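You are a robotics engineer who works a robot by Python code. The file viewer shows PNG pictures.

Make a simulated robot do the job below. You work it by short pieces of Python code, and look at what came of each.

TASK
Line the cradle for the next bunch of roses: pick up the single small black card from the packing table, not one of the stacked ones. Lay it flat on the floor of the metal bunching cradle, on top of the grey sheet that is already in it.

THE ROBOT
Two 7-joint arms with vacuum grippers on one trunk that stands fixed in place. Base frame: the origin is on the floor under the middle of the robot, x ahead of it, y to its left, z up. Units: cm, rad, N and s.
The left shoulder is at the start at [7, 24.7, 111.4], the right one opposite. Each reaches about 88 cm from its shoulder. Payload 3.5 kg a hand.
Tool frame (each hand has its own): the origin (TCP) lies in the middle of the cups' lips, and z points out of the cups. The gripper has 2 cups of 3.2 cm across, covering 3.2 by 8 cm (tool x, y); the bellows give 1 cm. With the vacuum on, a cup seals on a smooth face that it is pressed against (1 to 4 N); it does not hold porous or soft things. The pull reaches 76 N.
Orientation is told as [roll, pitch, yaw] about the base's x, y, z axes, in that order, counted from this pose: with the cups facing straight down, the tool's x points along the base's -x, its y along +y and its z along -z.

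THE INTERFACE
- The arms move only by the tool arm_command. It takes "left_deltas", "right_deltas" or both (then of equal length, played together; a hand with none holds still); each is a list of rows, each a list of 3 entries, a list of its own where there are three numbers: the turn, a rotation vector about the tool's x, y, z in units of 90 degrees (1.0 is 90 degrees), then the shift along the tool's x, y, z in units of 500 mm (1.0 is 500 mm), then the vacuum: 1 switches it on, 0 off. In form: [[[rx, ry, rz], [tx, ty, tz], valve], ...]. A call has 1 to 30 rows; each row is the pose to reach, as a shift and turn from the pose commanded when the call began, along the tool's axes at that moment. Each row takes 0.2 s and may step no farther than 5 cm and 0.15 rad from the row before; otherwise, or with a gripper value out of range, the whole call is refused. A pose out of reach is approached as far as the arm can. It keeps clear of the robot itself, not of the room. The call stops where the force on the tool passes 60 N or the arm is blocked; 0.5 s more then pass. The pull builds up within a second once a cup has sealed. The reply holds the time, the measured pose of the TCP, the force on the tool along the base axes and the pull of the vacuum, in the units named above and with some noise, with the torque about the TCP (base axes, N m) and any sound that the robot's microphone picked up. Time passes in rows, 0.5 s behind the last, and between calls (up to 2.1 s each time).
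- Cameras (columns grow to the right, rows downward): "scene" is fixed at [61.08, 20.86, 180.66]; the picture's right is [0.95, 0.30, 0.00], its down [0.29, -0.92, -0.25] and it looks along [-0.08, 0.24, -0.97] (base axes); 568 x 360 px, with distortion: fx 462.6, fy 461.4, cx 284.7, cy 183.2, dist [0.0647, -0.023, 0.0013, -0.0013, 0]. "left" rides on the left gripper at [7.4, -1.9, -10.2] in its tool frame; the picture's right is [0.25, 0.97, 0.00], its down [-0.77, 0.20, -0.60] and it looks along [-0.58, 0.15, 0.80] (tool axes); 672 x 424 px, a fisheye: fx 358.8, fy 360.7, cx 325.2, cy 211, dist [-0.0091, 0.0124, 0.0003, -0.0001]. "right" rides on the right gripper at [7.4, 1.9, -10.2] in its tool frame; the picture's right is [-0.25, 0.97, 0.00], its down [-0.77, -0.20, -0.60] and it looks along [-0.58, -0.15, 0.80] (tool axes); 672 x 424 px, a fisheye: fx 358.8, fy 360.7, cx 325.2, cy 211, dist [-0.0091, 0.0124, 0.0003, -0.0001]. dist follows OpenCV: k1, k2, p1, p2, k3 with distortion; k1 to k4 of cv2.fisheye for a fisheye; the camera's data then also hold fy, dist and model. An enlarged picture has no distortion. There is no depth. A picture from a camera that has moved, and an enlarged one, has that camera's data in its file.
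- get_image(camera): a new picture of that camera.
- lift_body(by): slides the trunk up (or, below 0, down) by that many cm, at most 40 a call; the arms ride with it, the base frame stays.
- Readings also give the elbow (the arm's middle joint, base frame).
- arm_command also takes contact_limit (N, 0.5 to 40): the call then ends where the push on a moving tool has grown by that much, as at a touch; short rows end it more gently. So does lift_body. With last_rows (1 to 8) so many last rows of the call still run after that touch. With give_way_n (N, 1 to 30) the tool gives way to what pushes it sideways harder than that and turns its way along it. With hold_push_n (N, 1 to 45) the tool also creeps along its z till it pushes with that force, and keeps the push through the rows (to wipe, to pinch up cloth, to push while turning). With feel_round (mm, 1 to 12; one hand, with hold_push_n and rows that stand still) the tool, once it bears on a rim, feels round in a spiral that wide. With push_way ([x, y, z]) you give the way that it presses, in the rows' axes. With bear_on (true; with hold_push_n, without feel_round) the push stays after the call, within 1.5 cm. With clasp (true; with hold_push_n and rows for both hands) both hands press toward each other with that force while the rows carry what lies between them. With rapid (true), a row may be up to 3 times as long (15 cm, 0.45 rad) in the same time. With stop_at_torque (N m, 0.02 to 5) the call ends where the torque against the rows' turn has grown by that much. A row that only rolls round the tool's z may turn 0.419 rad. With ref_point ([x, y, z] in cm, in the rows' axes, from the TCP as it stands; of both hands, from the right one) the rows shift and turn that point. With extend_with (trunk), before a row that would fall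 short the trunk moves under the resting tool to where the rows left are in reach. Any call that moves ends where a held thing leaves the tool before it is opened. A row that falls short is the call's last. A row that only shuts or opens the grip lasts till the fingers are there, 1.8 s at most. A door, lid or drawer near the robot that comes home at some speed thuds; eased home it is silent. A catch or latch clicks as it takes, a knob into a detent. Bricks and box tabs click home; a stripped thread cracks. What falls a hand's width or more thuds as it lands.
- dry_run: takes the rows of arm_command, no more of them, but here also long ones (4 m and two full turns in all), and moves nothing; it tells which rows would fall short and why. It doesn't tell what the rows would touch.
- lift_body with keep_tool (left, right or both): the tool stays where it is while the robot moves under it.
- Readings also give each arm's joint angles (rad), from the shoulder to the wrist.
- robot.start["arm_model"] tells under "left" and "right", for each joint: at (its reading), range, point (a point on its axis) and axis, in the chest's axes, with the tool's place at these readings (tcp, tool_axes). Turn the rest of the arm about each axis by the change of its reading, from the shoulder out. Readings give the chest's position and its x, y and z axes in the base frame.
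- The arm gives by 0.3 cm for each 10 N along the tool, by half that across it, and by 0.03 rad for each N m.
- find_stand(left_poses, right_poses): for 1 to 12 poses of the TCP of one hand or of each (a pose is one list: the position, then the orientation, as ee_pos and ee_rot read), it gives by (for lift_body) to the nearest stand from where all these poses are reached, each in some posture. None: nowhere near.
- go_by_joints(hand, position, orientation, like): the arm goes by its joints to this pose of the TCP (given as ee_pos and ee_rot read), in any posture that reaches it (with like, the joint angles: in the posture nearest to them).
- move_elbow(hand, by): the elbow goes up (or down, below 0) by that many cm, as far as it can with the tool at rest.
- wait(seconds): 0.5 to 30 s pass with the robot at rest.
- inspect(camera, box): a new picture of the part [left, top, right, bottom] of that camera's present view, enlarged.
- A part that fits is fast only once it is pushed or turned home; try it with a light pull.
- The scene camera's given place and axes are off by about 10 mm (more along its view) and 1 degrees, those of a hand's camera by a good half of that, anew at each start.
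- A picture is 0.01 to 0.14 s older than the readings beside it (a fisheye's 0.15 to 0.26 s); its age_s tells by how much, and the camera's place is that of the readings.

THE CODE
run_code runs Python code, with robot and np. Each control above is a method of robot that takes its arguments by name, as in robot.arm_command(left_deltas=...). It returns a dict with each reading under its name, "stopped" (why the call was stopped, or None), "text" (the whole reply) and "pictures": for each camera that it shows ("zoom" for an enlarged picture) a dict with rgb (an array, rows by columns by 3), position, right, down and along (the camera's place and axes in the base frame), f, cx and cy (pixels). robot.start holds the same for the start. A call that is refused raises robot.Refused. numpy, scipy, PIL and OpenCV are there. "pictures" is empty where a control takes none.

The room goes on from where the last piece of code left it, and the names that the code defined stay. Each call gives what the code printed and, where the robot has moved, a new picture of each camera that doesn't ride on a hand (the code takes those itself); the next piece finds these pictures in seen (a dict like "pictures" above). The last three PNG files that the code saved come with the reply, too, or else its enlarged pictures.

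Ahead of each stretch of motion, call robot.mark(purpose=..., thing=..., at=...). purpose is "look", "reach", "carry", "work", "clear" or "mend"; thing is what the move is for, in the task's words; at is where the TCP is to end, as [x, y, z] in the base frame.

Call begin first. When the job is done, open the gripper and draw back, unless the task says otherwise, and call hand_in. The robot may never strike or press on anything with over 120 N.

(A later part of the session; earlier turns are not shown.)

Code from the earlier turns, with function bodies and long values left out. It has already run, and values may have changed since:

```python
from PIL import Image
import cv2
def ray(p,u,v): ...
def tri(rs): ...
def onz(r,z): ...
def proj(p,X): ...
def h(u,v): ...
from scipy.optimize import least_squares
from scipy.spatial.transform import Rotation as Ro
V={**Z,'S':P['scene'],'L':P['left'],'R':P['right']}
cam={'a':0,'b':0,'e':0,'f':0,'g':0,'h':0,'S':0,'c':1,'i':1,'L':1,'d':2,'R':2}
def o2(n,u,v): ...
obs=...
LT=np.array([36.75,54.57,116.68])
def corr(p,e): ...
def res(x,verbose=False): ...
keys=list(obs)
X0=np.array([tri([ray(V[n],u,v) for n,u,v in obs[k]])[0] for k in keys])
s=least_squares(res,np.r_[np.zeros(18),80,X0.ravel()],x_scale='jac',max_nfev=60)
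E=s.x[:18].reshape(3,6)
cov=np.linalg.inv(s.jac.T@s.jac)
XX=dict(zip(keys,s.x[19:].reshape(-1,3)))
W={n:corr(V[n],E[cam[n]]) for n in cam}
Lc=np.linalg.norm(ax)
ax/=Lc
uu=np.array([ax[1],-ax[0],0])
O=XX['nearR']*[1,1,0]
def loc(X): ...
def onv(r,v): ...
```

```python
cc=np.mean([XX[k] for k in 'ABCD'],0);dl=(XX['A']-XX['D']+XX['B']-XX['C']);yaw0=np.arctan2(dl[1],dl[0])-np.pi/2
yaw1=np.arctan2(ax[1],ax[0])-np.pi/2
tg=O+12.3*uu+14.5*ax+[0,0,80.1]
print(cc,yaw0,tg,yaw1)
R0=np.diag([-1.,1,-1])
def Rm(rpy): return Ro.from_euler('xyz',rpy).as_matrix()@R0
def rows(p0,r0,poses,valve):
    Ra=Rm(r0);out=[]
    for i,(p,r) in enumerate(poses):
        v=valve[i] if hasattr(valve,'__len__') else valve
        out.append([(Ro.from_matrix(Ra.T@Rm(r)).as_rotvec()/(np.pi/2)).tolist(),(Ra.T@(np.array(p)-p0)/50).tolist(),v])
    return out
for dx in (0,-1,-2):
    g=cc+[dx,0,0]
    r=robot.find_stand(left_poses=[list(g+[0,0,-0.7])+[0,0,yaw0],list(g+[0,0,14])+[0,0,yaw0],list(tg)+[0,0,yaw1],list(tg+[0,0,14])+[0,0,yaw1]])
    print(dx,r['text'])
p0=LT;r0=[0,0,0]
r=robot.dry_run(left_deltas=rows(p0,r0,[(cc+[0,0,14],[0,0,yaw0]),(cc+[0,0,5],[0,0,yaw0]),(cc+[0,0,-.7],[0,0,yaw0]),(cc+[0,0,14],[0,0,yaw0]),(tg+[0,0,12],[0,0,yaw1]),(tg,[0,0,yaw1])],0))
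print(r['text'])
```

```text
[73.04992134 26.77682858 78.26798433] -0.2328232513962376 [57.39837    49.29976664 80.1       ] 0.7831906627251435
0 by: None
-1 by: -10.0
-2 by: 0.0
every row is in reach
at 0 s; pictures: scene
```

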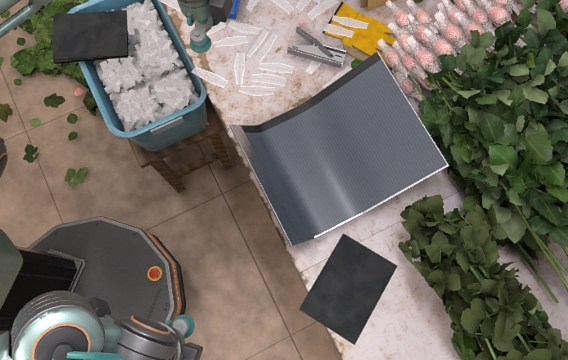

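```python
def bez(ctrl,n):
    c=np.array(ctrl,float);t=np.linspace(0,1,500)
    from math import comb
    m=len(c)-1
    B=sum(comb(m,i)*((1-t)**(m-i)*t**i)[:,None]*c[i] for i in range(m+1))
    L=np.r_[0,np.cumsum(np.linalg.norm(np.diff(B,axis=0),axis=1))]
    q=np.arange(1,n+1)/n;q=q*q*(3-2*q)
    return np.stack([np.interp(q*L[-1],L,B[:,k]) for k in range(3)],1),q
grip=cc-1.5*np.array([np.cos(yaw0),np.sin(yaw0),0])
hov=grip+[0,0,3.5]
pts,q=bez([LT,LT+[16,-12,-4],hov+[0,0,22],hov],22)
print(np.array([loc(p) for p in pts]).round(1))
rw=rows(LT,[0,0,0],[(p,[0,0,yaw0*min(1,k*1.2)]) for p,k in zip(pts,q)],0)
d=robot.dry_run(left_deltas=rw);print(d['text'])
if 'every row is in reach' in d['text']:
    robot.mark(purpose='reach',thing='single small black card',at=grip.tolist())
    r=robot.arm_command(left_deltas=rw);print(r['text'],hov)
    p1=robot.get_image(camera='left')['pictures']['left']
    def show(p,e,pts,name):
        im=cv2.resize(p['rgb'],None,fx=2,fy=2,interpolation=cv2.INTER_CUBIC)
        if len(pts):
            for u,v in proj(corr(p,e),np.array(pts)): cv2.circle(im,(int(round(2*u+.5)),int(round(2*v+.5))),4,(255,0,0),1)
        Image.fromarray(im).save(name)
    show(p1,E[1],[XX[k] for k in ['A','B','C','D','nearR']],'l1.png')
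```

```text
[[  1.4  32.4 116.6]
 [  1.6  31.4 116.4]
 [  1.8  29.8 116. ]
 [  2.1  27.6 115.5]
 [  2.5  25.  114.9]
 [  2.9  22.  114. ]
 [  3.3  18.7 113. ]
 [  3.7  15.2 111.8]
 [  4.2  11.5 110.3]
 [  4.6   7.9 108.5]
 [  5.    4.2 106.5]
 [  5.4   0.8 104.2]
 [  5.8  -2.3 101.6]
 [  6.1  -5.1  98.7]
 [  6.3  -7.3  95.7]
 [  6.5  -8.9  92.6]
 [  6.6 -10.1  89.7]
 [  6.7 -10.7  87.1]
 [  6.7 -11.1  84.9]
 [  6.7 -11.2  83.2]
 [  6.7 -11.2  82.1]
 [  6.7 -11.2  81.8]]
every row is in reach
time: 4.8
left_ee_pos: [71.65, 27.04, 81.84]
left_ee_rot: [0.0, 0.0, -0.232]
left_wrist_force: [0.5, -0.1, 0.2]
left_torque: [0.01, -0.01, 0.0]
left_pull: 0.2
left_joint angles: [1.772, -0.017, -0.325, 0.764, -0.564, -0.939, 0.19]
left_elbow: [42.52, 25.22, 115.23]
right_ee_pos: [48.16, 9.47, 110.32]
right_ee_rot: [0.001, 0.0, -0.001]
right_wrist_force: [0.1, -0.7, 0.4]
right_torque: [-0.01, -0.03, 0.01]
right_pull: 0.0
right_joint angles: [2.416, -0.253, 1.129, 1.237, 1.216, -0.983, -0.091]
right_elbow: [30.51, -13.05, 135.72]
left joints allow a turn about the tool's z of: [3.665, -4.189]
trunk travel left (down, up): [-61.0, 23.0]
chest position: [-0.01, 0.13, 111.36]
chest axes: [[1.0, 0.0, -0.0001], [0.0, 1.0, -0.0001], [0.0001, 0.0001, 1.0]] [71.59039302 27.12291685 81.76798433]
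at 5 s; pictures: scene, l1.png
```

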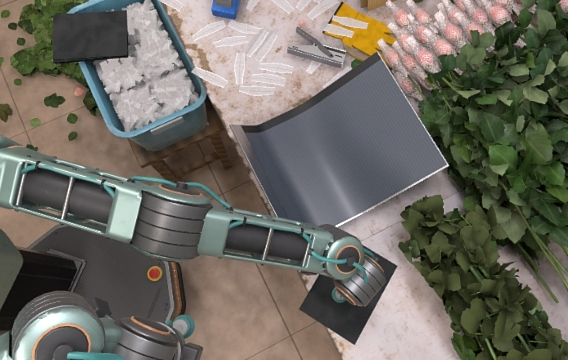

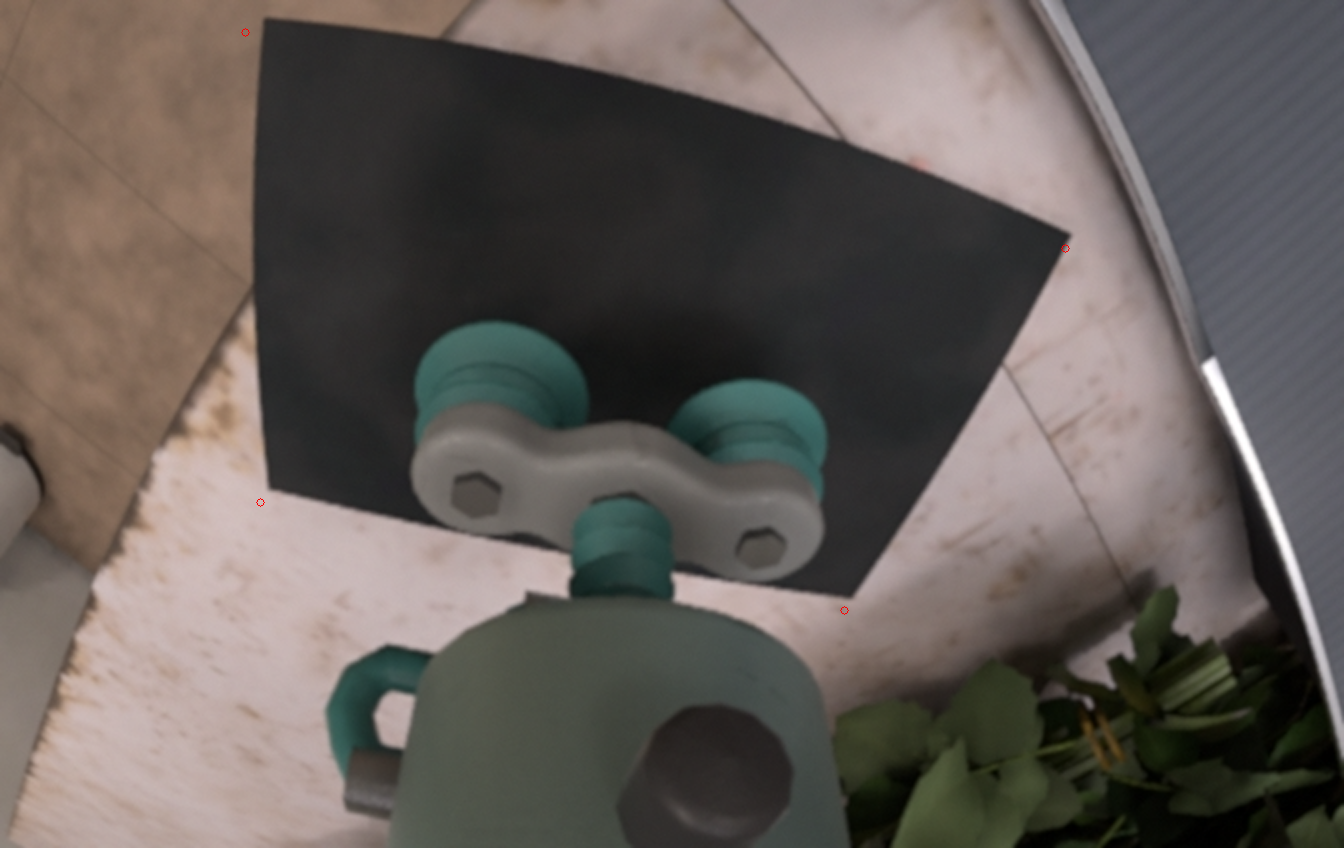

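```python
V['L1']=p1;cam['L1']=1
for k,q in dict(A=(1072,235),B=(852,598),C=(269,488),D=(264,17)).items(): obs[k].append(o2('L1',*q))
s=least_squares(res,s.x,x_scale='jac',max_nfev=40)
E=s.x[:18].reshape(3,6);XX=dict(zip(keys,s.x[19:].reshape(-1,3)));print(E.round(3),s.x[18],s.cost)
for k in ['A','B','C','D','nearR','nearL','farR']:print(k,XX[k].round(2))
zc=s.x[18]+.1
dz=hov[2]-zc+1.0
robot.mark(purpose='reach',thing='single small black card',at=[grip[0],grip[1],zc])
rw=[[[0,0,0],[0,0,dz*(i+1)/12/50],int(i>=5)] for i in range(12)]
r=robot.arm_command(left_deltas=rw,contact_limit=5);print(r['text'])
p2=robot.get_image(camera='left')['pictures']['left'];show(p2,E[1],[XX[k] for k in 'ABCD'],'l2.png')
```

```text
[[-0.063  1.562  0.153 -0.001 -0.01  -0.012]
 [ 0.329  0.064 -0.993  0.005  0.018 -0.001]
 [-0.689 -0.27   1.703  0.007  0.013 -0.002]] 78.030707249638 20.024515281570917
A [68.34 37.82 78.15]
B [81.32 34.73 78.11]
C [77.01 16.4  78.11]
D [63.99 19.42 78.12]
nearR [58.67 30.53 86.34]
nearL [37.79 51.31 86.59]
farR [83.94 55.98 89.09]
time: 7.5
left_ee_pos: [71.54, 27.17, 78.19]
left_ee_rot: [0.0, 0.0, -0.232]
left_wrist_force: [-0.2, 0.4, 0.6]
left_torque: [-0.02, 0.0, 0.0]
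left_pull: 14.8
left_joint angles: [1.691, -0.009, -0.314, 0.705, -0.532, -0.922, 0.176]
left_elbow: [42.68, 25.16, 112.51]
right_ee_pos: [48.15, 9.46, 110.31]
right_ee_rot: [0.001, 0.0, -0.001]
right_wrist_force: [0.5, 0.4, -0.4]
right_torque: [-0.02, -0.02, 0.03]
right_pull: 0.2
right_joint angles: [2.416, -0.253, 1.129, 1.237, 1.216, -0.984, -0.091]
right_elbow: [30.51, -13.05, 135.72]
left joints allow a turn about the tool's z of: [3.665, -4.189]
trunk travel left (down, up): [-61.0, 23.0]
chest position: [-0.02, 0.12, 111.35]
chest axes: [[1.0, 0.0, 0.0], [0.0, 1.0, 0.0], [0.0, 0.0, 1.0]]
stopped in row 11 (left hand): the force on the tool changed by as much as was asked; the commanded pose now lies on the row's line, as far along as the tool got
at 8 s; pictures: scene, l2.png
```

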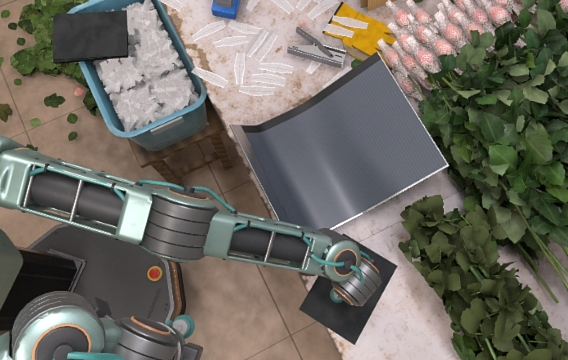

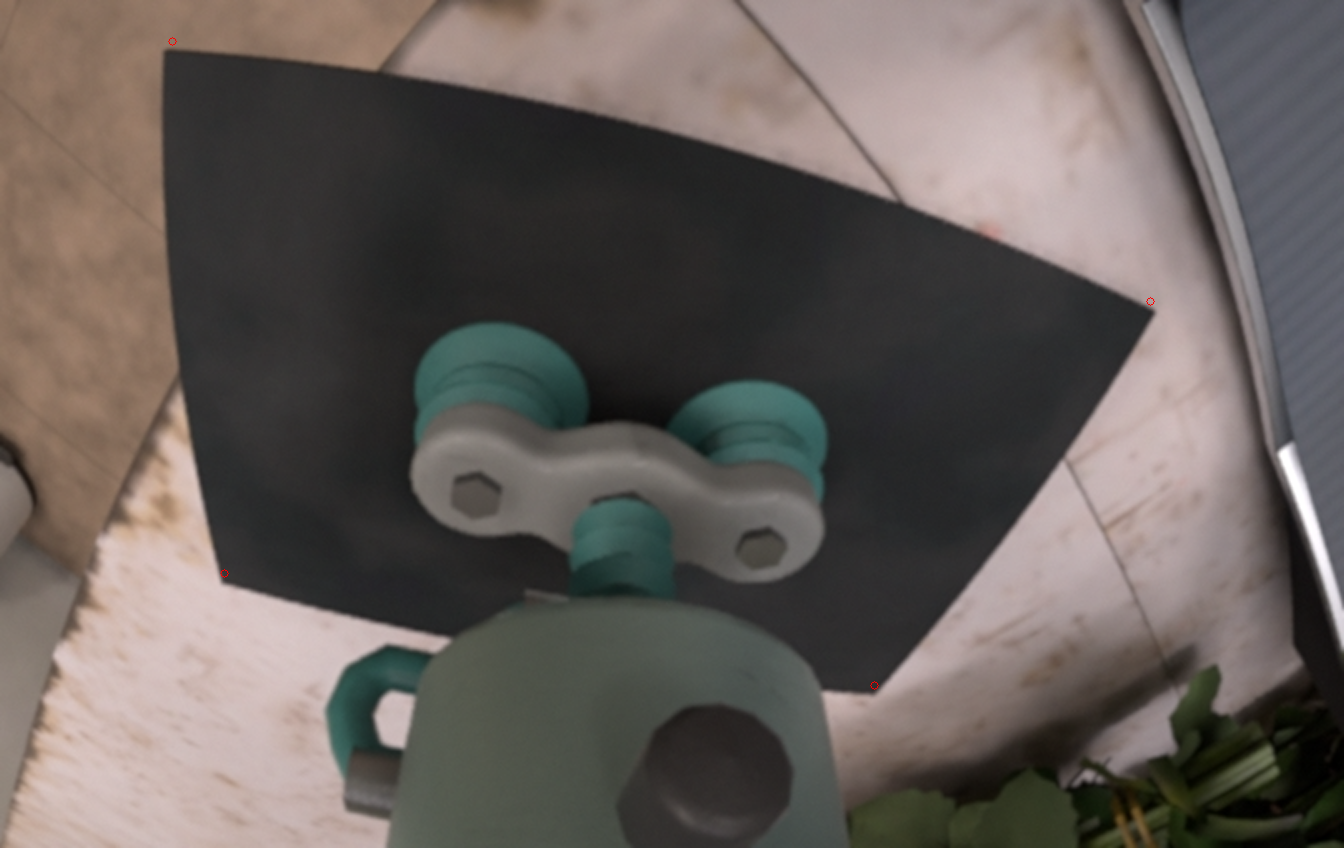

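```python
r=robot.wait(seconds=0.5);print(r['left_pull'],r['left_ee_pos'],r['left_wrist_force'])
pg=np.array(r['left_ee_pos']);yg=r['left_ee_rot'][2]
p2=robot.get_image(camera='left')['pictures']['left'];show(p2,E[1],[XX[k] for k in 'ABCD'],'l2.png')
ax=XX['nearL']-XX['nearR'];ax[2]=0;Lc=np.linalg.norm(ax);ax/=Lc;uu=np.array([ax[1],-ax[0],0]);O=XX['nearR']*[1,1,0]
W={n:corr(V[n],E[cam[n]]) for n in cam}
prof=np.array([loc(onv(ray(W['e'],*h(*q)),29.4)) for q in [(92,503),(155,506),(200,506),(240,505),(270,497),(320,474),(400,437),(470,404),(520,378),(560,353),(640,297),(800,186),(966,69)]])
print(prof.round(2))
cc=np.mean([XX[k] for k in 'ABCD'],0);dl=(XX['A']-XX['D']+XX['B']-XX['C']);yc=np.arctan2(dl[1],dl[0])
dyaw=np.arctan2(ax[1],ax[0])-yc
Rz=lambda a:Ro.from_euler('z',a).as_matrix()
off=(cc-pg)*[1,1,0]
tg=O+12.3*uu+14.3*ax+[0,0,80.1]
tp_=tg-Rz(dyaw)@off;hov2=tp_+[0,0,3]
print(off,dyaw,tp_)
pts,q=bez([pg,pg+[0,0,14],pg+[0,0,17],hov2+[0,0,14],hov2],22)
sm=lambda t:(lambda t:t*t*(3-2*t))(np.clip(t,0,1))
ys=dyaw*sm((q-.12)/.72)
cs=np.array([XX[k]-pg for k in 'ABCDA']);edge=np.concatenate([np.linspace(cs[i],cs[i+1],30) for i in range(4)])
us=np.linspace(0,36,73);surf=np.array([[u,v,np.interp(u,prof[:,0],prof[:,2])] for u in us for v in np.linspace(0,29.5,60)])
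from scipy.spatial import cKDTree
T=cKDTree(surf)
for p,y in zip(pts,ys):
    e=np.array([loc(x) for x in edge@Rz(y).T+p]);print(p.round(1),round(y,2),T.query(e)[0].min().round(1))
rwc=rows(pg,[0,0,yg],[(p,[0,0,yg+y]) for p,y in zip(pts,ys)],1)
print(robot.dry_run(left_deltas=rwc)['text'])
```

```text
14.9 [71.55, 27.18, 78.18] [0.5, 0.0, 0.2]
[[ 0.09 29.4  86.53]
 [ 2.32 29.4  83.72]
 [ 4.01 29.4  81.81]
 [ 5.57 29.4  80.14]
 [ 6.83 29.4  79.55]
 [ 9.   29.4  79.49]
 [12.5  29.4  79.41]
 [15.58 29.4  79.39]
 [17.79 29.4  79.62]
 [19.54 29.4  80.21]
 [22.95 29.4  81.94]
 [29.55 29.4  85.18]
 [36.05 29.4  88.55]]
[ 1.11351244 -0.08879953 -0.        ] 1.0193667365048895 [56.5484388  48.43516469 80.1       ]
[71.5 27.2 78.4] 0.0 2.0
[71.5 27.2 79.2] 0.0 1.7
[71.5 27.2 80.3] 0.0 1.9
[71.5 27.2 81.9] 0.0 2.9
[71.5 27.3 83.7] 0.0 4.6
[71.3 27.5 85.9] 0.02 6.5
[70.9 28.1 88.2] 0.07 6.9
[70.1 29.2 90.3] 0.16 7.0
[68.8 31.  91.9] 0.27 7.1
[67.3 33.2 92.9] 0.41 7.2
[65.7 35.5 93.4] 0.55 7.3
[64.  37.8 93.3] 0.69 7.2
[62.4 40.1 93. ] 0.82 7.0
[60.9 42.3 92.2] 0.92 6.7
[59.5 44.2 91.2] 0.98 6.4
[58.4 45.8 89.8] 1.02 5.9
[57.5 47.  88.3] 1.02 5.2
[57.  47.8 86.7] 1.02 4.3
[56.7 48.2 85.2] 1.02 3.4
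[56.6 48.4 84.1] 1.02 2.7
[56.6 48.4 83.4] 1.02 2.2
[56.5 48.4 83.1] 1.02 2.0
every row is in reach
at 8 s; pictures: scene, l2.png
```

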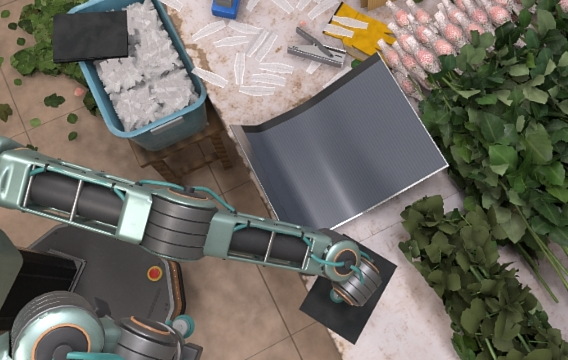

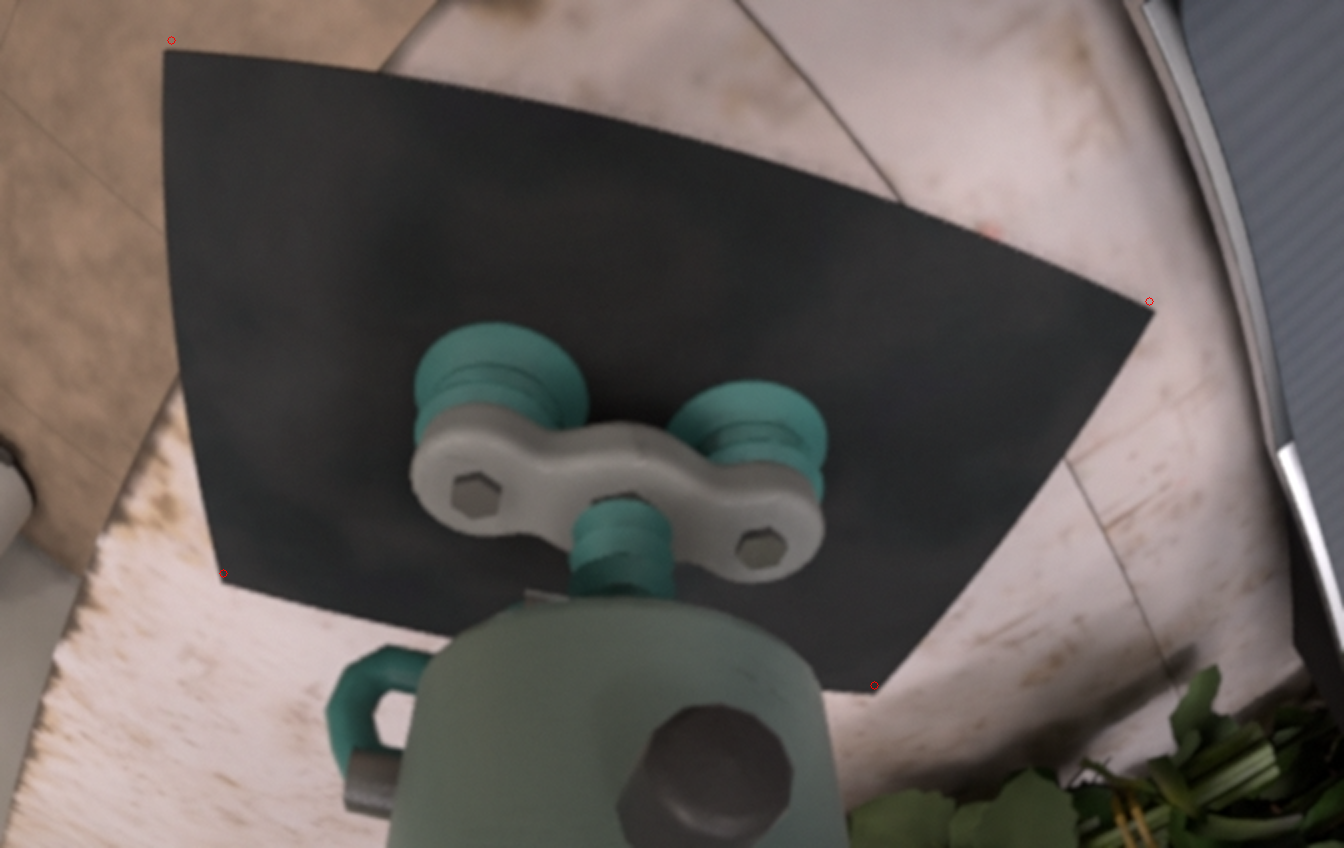

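```python
robot.mark(purpose='carry',thing='single small black card',at=tp_.tolist())
r=robot.arm_command(left_deltas=rwc);print(r['text'],hov2)
p3=robot.get_image(camera='left')['pictures']['left']
pn=np.array(r['left_ee_pos']);yn=r['left_ee_rot'][2]
G=lambda u,v,z:O+u*uu+v*ax+[0,0,z]
show(p3,E[1],list(cs[:4]@Rz(yn-yg).T+pn)+[G(u,v,z) for u,_,z in prof for v in (0,29.4)],'l3.png')
```

```text
time: 12.7
left_ee_pos: [56.61, 48.3, 83.03]
left_ee_rot: [-0.002, -0.001, 0.785]
left_wrist_force: [-0.1, 0.2, -0.6]
left_torque: [-0.04, 0.0, 0.0]
left_pull: 15.0
left_joint angles: [2.091, 0.239, -0.478, 1.447, -0.37, -0.616, 0.562]
left_elbow: [38.2, 34.14, 125.95]
right_ee_pos: [48.16, 9.48, 110.31]
right_ee_rot: [0.001, 0.0, -0.001]
right_wrist_force: [0.1, 0.6, 0.0]
right_torque: [0.02, 0.02, 0.0]
right_pull: 0.0
right_joint angles: [2.416, -0.253, 1.129, 1.237, 1.216, -0.984, -0.091]
right_elbow: [30.51, -13.05, 135.72]
left joints allow a turn about the tool's z of: [4.189, -3.316]
trunk travel left (down, up): [-61.0, 23.0]
chest position: [0.0, 0.14, 111.35]
chest axes: [[1.0, 0.0, -0.0002], [0.0, 1.0, -0.0002], [0.0002, 0.0002, 1.0]] [56.5484388  48.43516469 83.1       ]
at 13 s; pictures: scene, l3.png
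```

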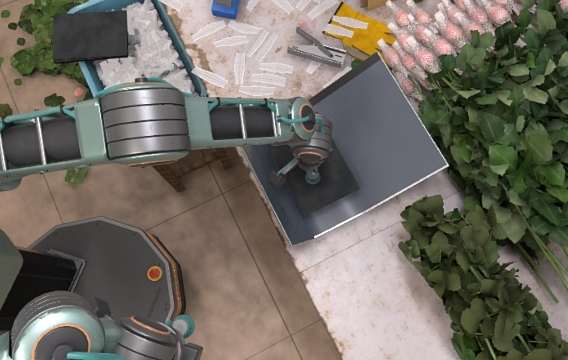

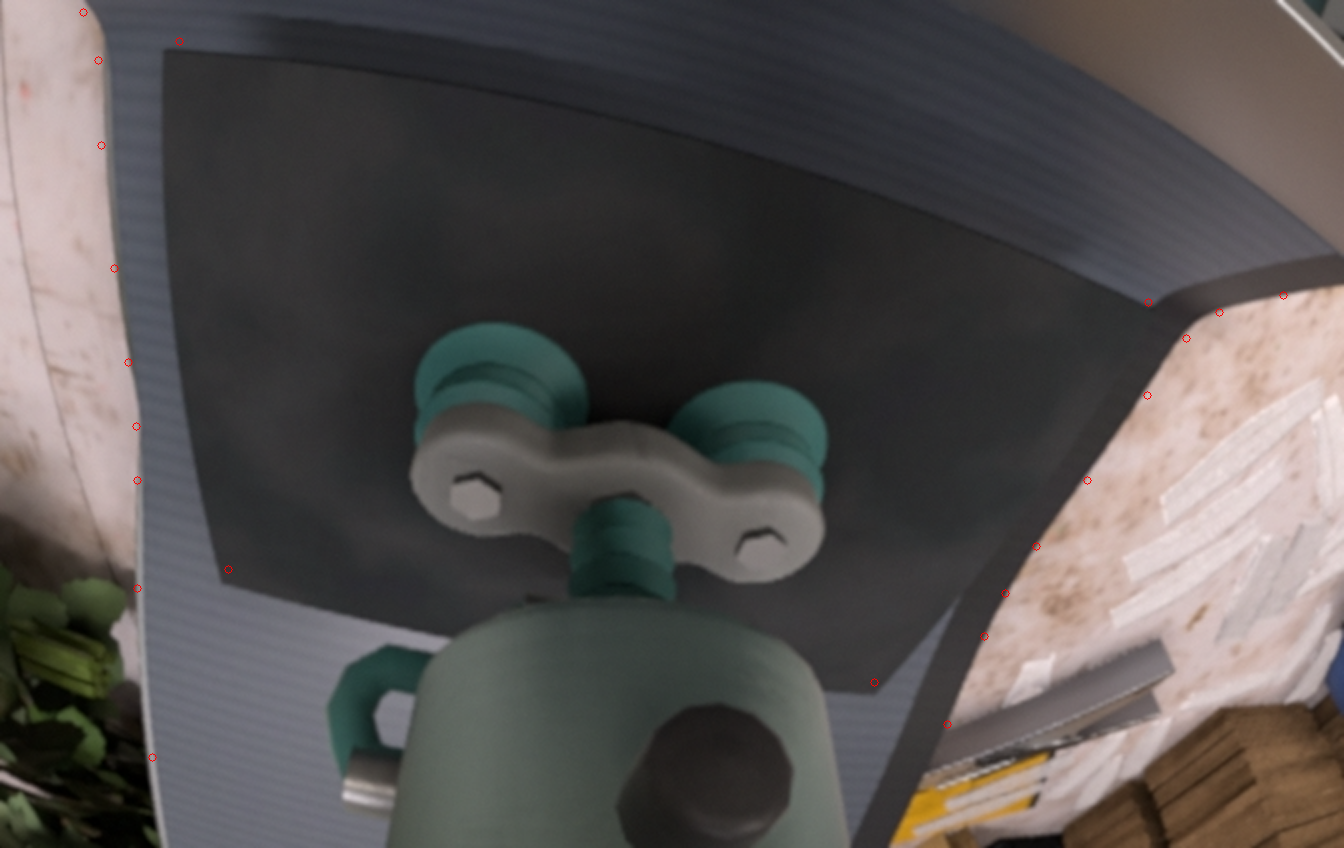

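```python
robot.mark(purpose='carry',thing='single small black card',at=tp_.tolist())
ds=[.5,1,1.5,1.9,2.2,2.45,2.65,2.85,3.05,3.25,3.45,3.65,3.85,4.05]
r=robot.arm_command(left_deltas=[[[0,0,0],[0,0,d/50],1] for d in ds],contact_limit=3);print(r['text'])
p4=robot.get_image(camera='left')['pictures']['left'];show(p4,E[1],[],'l4.png')
z=robot.inspect(camera='scene',box=[220,100,420,255])['pictures']['zoom']
im=Image.fromarray(z['rgb']);im.resize((im.width*2,im.height*2),Image.LANCZOS).save('z4.png')
```

```text
time: 15.5
left_ee_pos: [56.77, 48.31, 80.03]
left_ee_rot: [-0.002, -0.001, 0.785]
left_wrist_force: [-0.3, 1.0, -0.4]
left_torque: [-0.01, -0.02, 0.0]
left_pull: 14.9
left_joint angles: [2.025, 0.255, -0.454, 1.417, -0.36, -0.579, 0.564]
left_elbow: [39.04, 35.03, 123.8]
right_ee_pos: [48.15, 9.46, 110.32]
right_ee_rot: [0.001, 0.0, -0.001]
right_wrist_force: [0.8, 0.4, -0.4]
right_torque: [-0.01, -0.03, -0.02]
right_pull: 0.2
right_joint angles: [2.416, -0.253, 1.129, 1.237, 1.218, -0.984, -0.091]
right_elbow: [30.51, -13.05, 135.72]
left joints allow a turn about the tool's z of: [4.189, -3.316]
trunk travel left (down, up): [-61.0, 23.0]
chest position: [-0.02, 0.13, 111.34]
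chest axes: [[1.0, 0.0, 0.0], [0.0, 1.0, 0.0], [0.0, 0.0, 1.0]]
stopped in row 11 (left hand): the force on the tool changed by as much as was asked; the commanded pose now lies on the row's line, as far along as the tool got
at 16 s; pictures: scene, l4.png, z4.png
```

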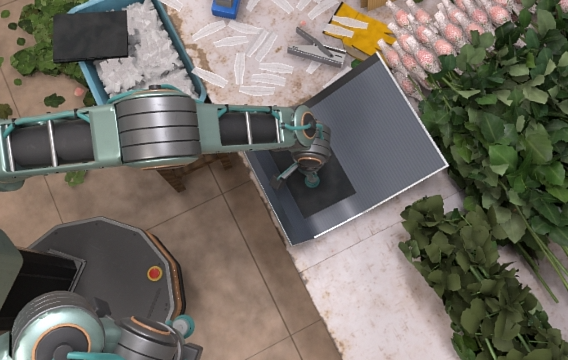

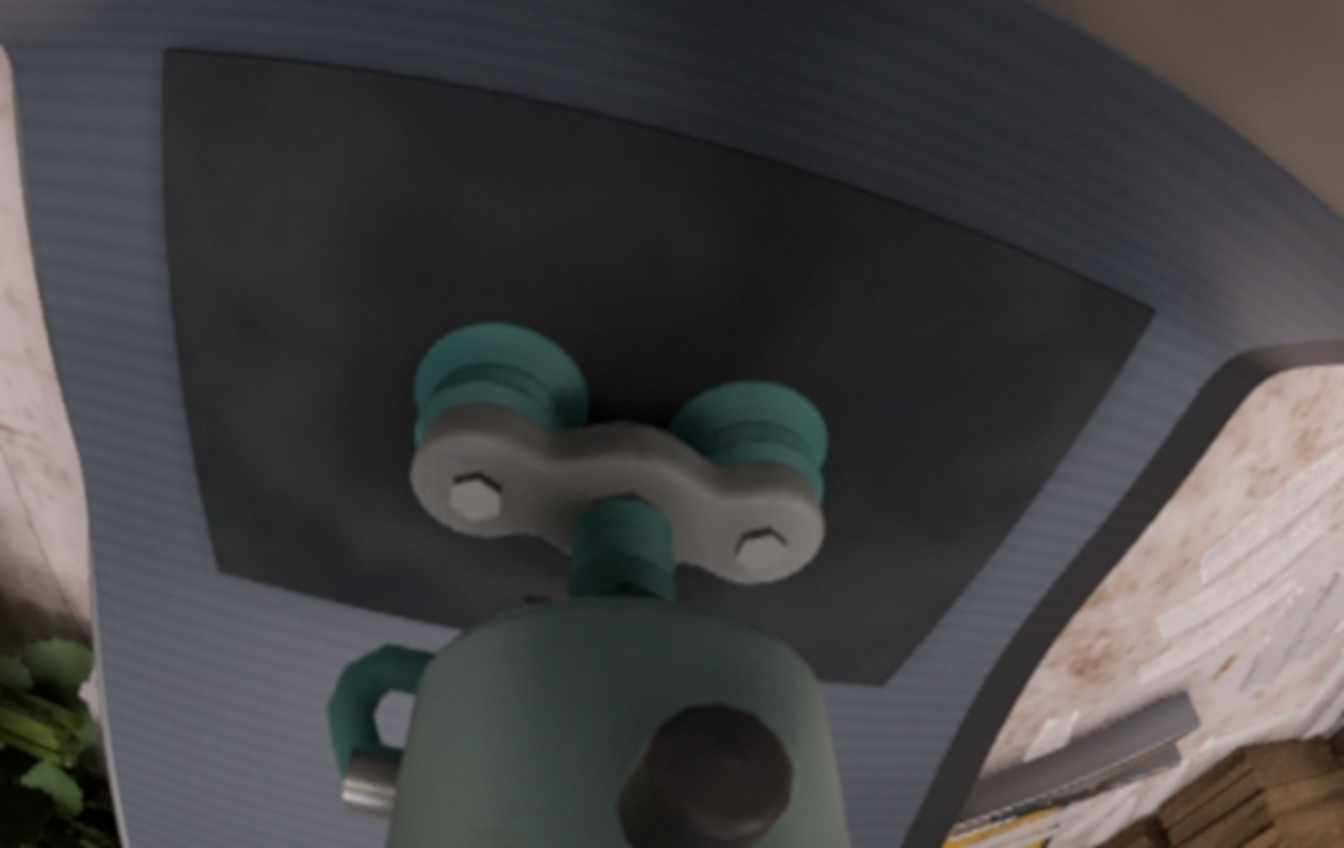

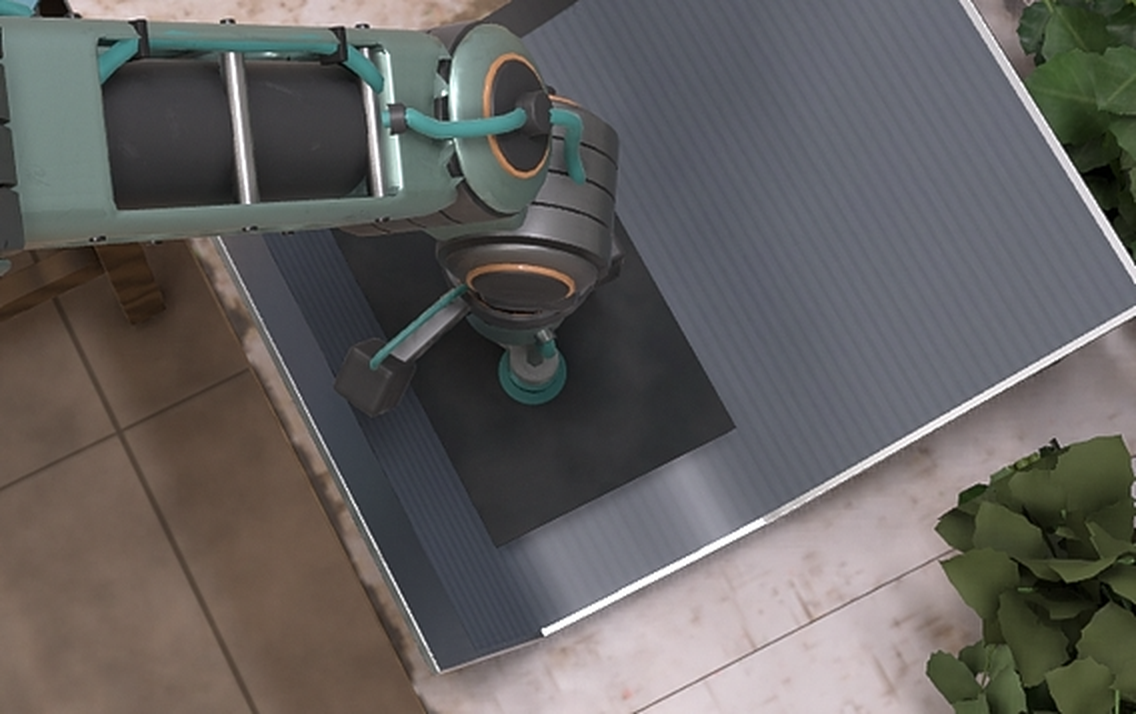

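```python
pn=np.array(r['left_ee_pos']);yn=r['left_ee_rot'][2]
end=pn+[-14,0,26]
robot.mark(purpose='clear',thing='single small black card',at=end.tolist())
r=robot.arm_command(left_deltas=[[[0,0,0],[0,0,0],0]]*2);print(r['left_pull'],r['left_wrist_force'])
if r['left_pull']<1.5:
    pts,q=bez([pn,pn+[0,0,14],pn+[-2,0,23],end],15)
    r=robot.arm_command(left_deltas=rows(pn,[0,0,yn],[(p,[0,0,yn]) for p in pts],0));print(r['text'])
p5=robot.get_image(camera='left')['pictures']['left'];show(p5,E[1],[],'l5.png')
z5=robot.inspect(camera='scene',box=[220,90,420,255])['pictures']['zoom']
im=Image.fromarray(z5['rgb']);im.resize((im.width*2,im.height*2),Image.LANCZOS).save('z5.png')
z6=robot.inspect(camera='right',box=[490,0,672,260])['pictures']['zoom']
im=Image.fromarray(z6['rgb']);im.resize((im.width*2,im.height*2),Image.LANCZOS).save('z6.png')
```

```text
0.0 [-0.4, 0.2, 0.8]
time: 19.7
left_ee_pos: [42.63, 48.31, 106.09]
left_ee_rot: [-0.002, -0.001, 0.785]
left_wrist_force: [-0.1, 0.5, 0.1]
left_torque: [-0.01, -0.01, 0.02]
left_pull: 0.1
left_joint angles: [2.726, 0.035, -0.789, 1.909, -0.419, -0.86, 0.361]
left_elbow: [23.45, 28.23, 142.79]
right_ee_pos: [48.16, 9.49, 110.31]
right_ee_rot: [0.001, 0.0, -0.001]
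right_wrist_force: [0.4, -0.3, 1.2]
right_torque: [0.02, 0.0, 0.03]
right_pull: 0.1
right_joint angles: [2.416, -0.253, 1.127, 1.237, 1.218, -0.984, -0.091]
right_elbow: [30.51, -13.05, 135.72]
left joints allow a turn about the tool's z of: [3.665, -2.967]
trunk travel left (down, up): [-61.0, 23.0]
chest position: [0.0, 0.15, 111.33]
chest axes: [[1.0, 0.0, -0.0002], [0.0, 1.0, -0.0002], [0.0002, 0.0002, 1.0]]
at 20 s; pictures: scene, l5.png, z5.png, z6.png
```

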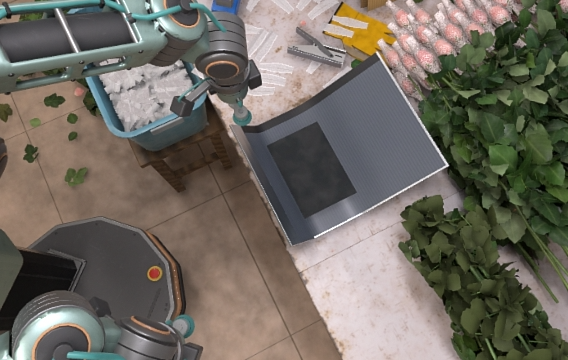

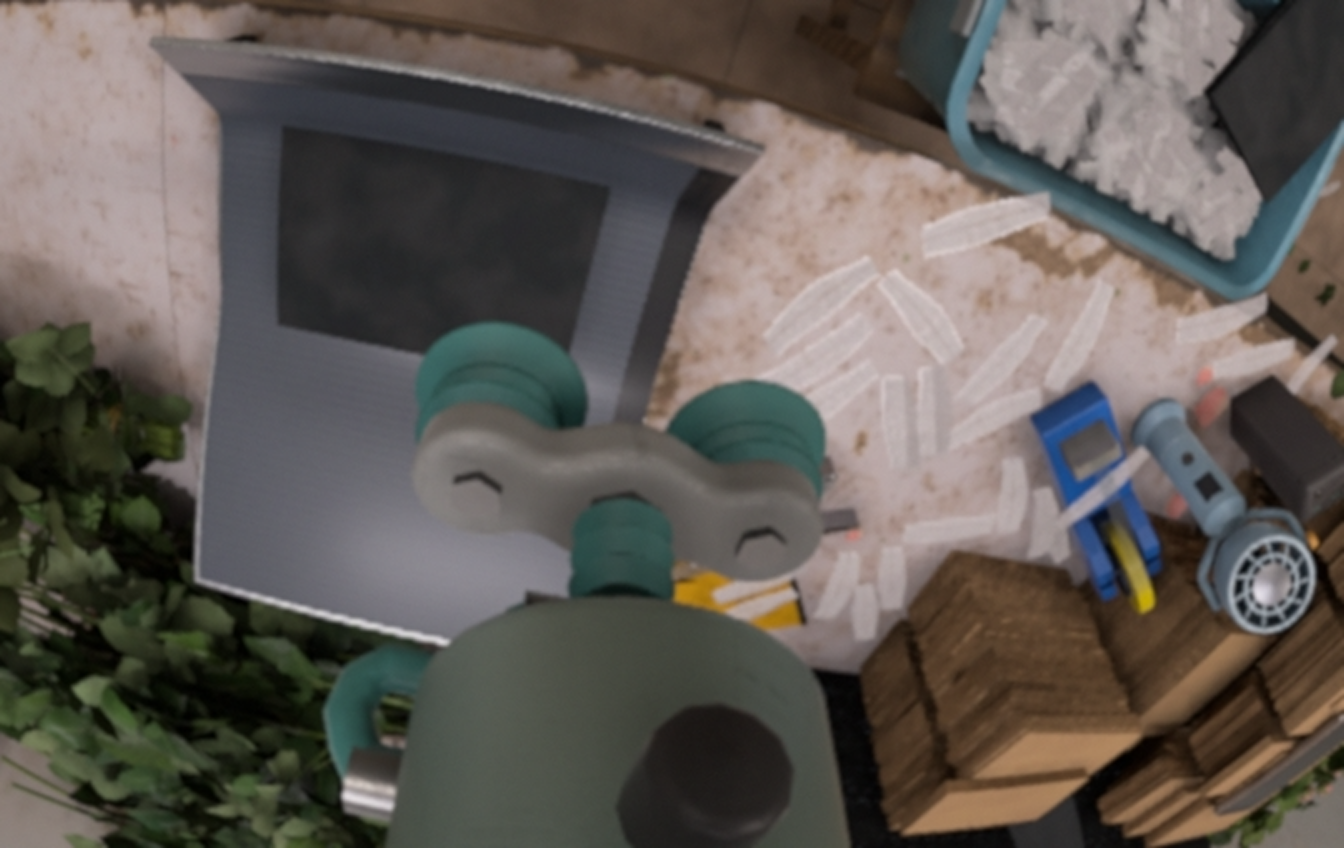

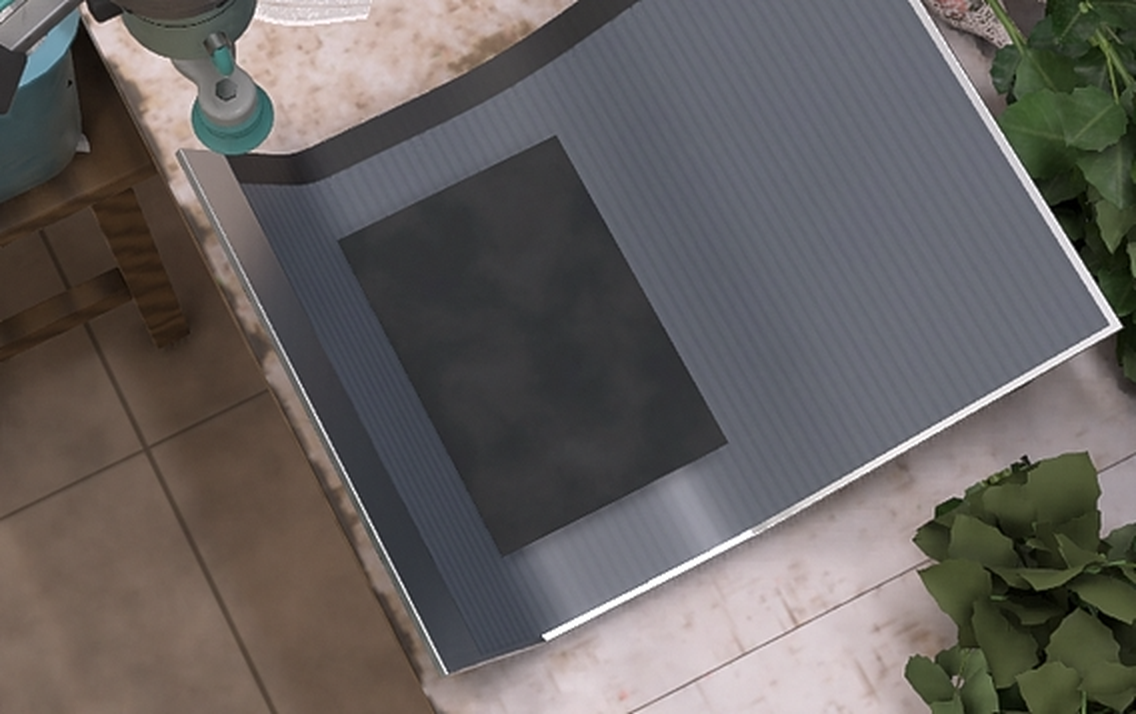

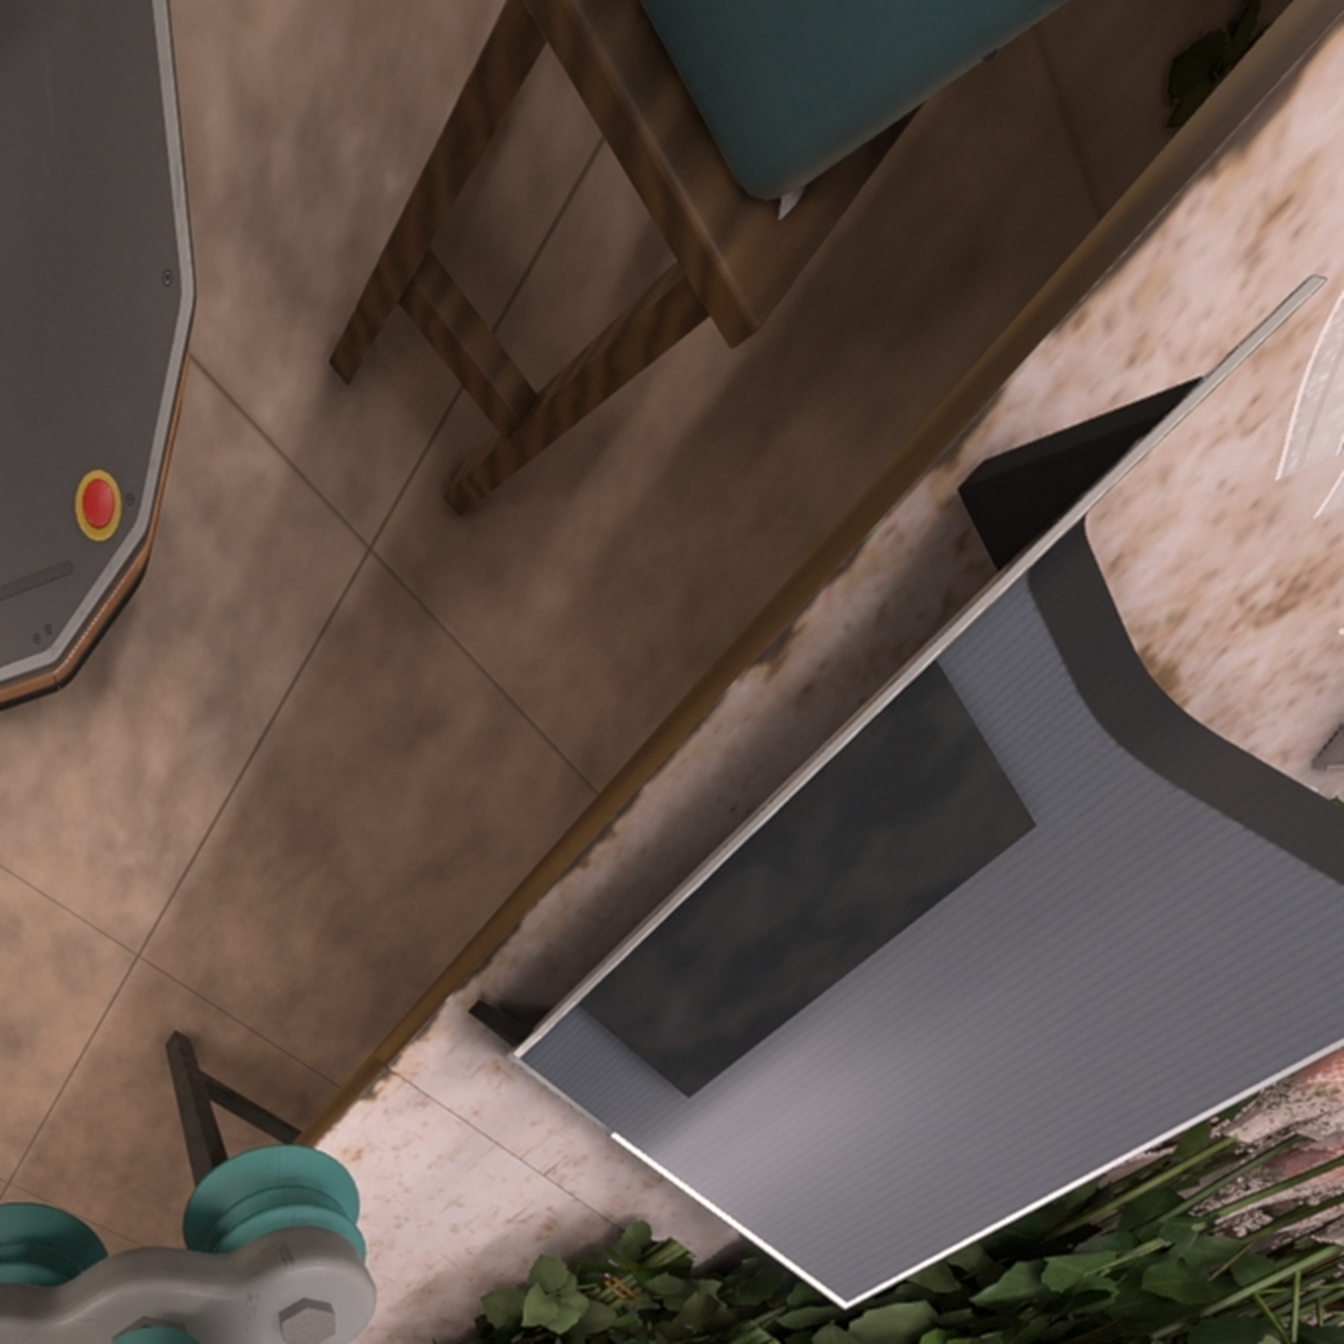

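```python
a,b,c=corr(z5,E[0]),corr(p5,E[1]),corr(z6,E[2])
for rs in [[(a,338,240),(b,610,187)],[(a,503,557),(b,283,126)],[(a,728,442),(b,278,324),(c,690,1098)],[(a,556,135),(c,1036,825)]]:
    x,e=tri([ray(p,*h(u,v)) for p,u,v in rs]);print(loc(x).round(2),e)
```

```text
[ 5.73 23.79 79.69] [0.08, 0.08]
[ 5.67  4.76 79.84] [0.04, 0.04]
[18.66  4.81 80.26] [0.04, 0.14, 0.11]
[18.68 23.67 80.38] [0.04, 0.04]
at 20 s; pictures: none, as the robot has not moved
```

Request:
hand_in()

```text
Handed in.
```

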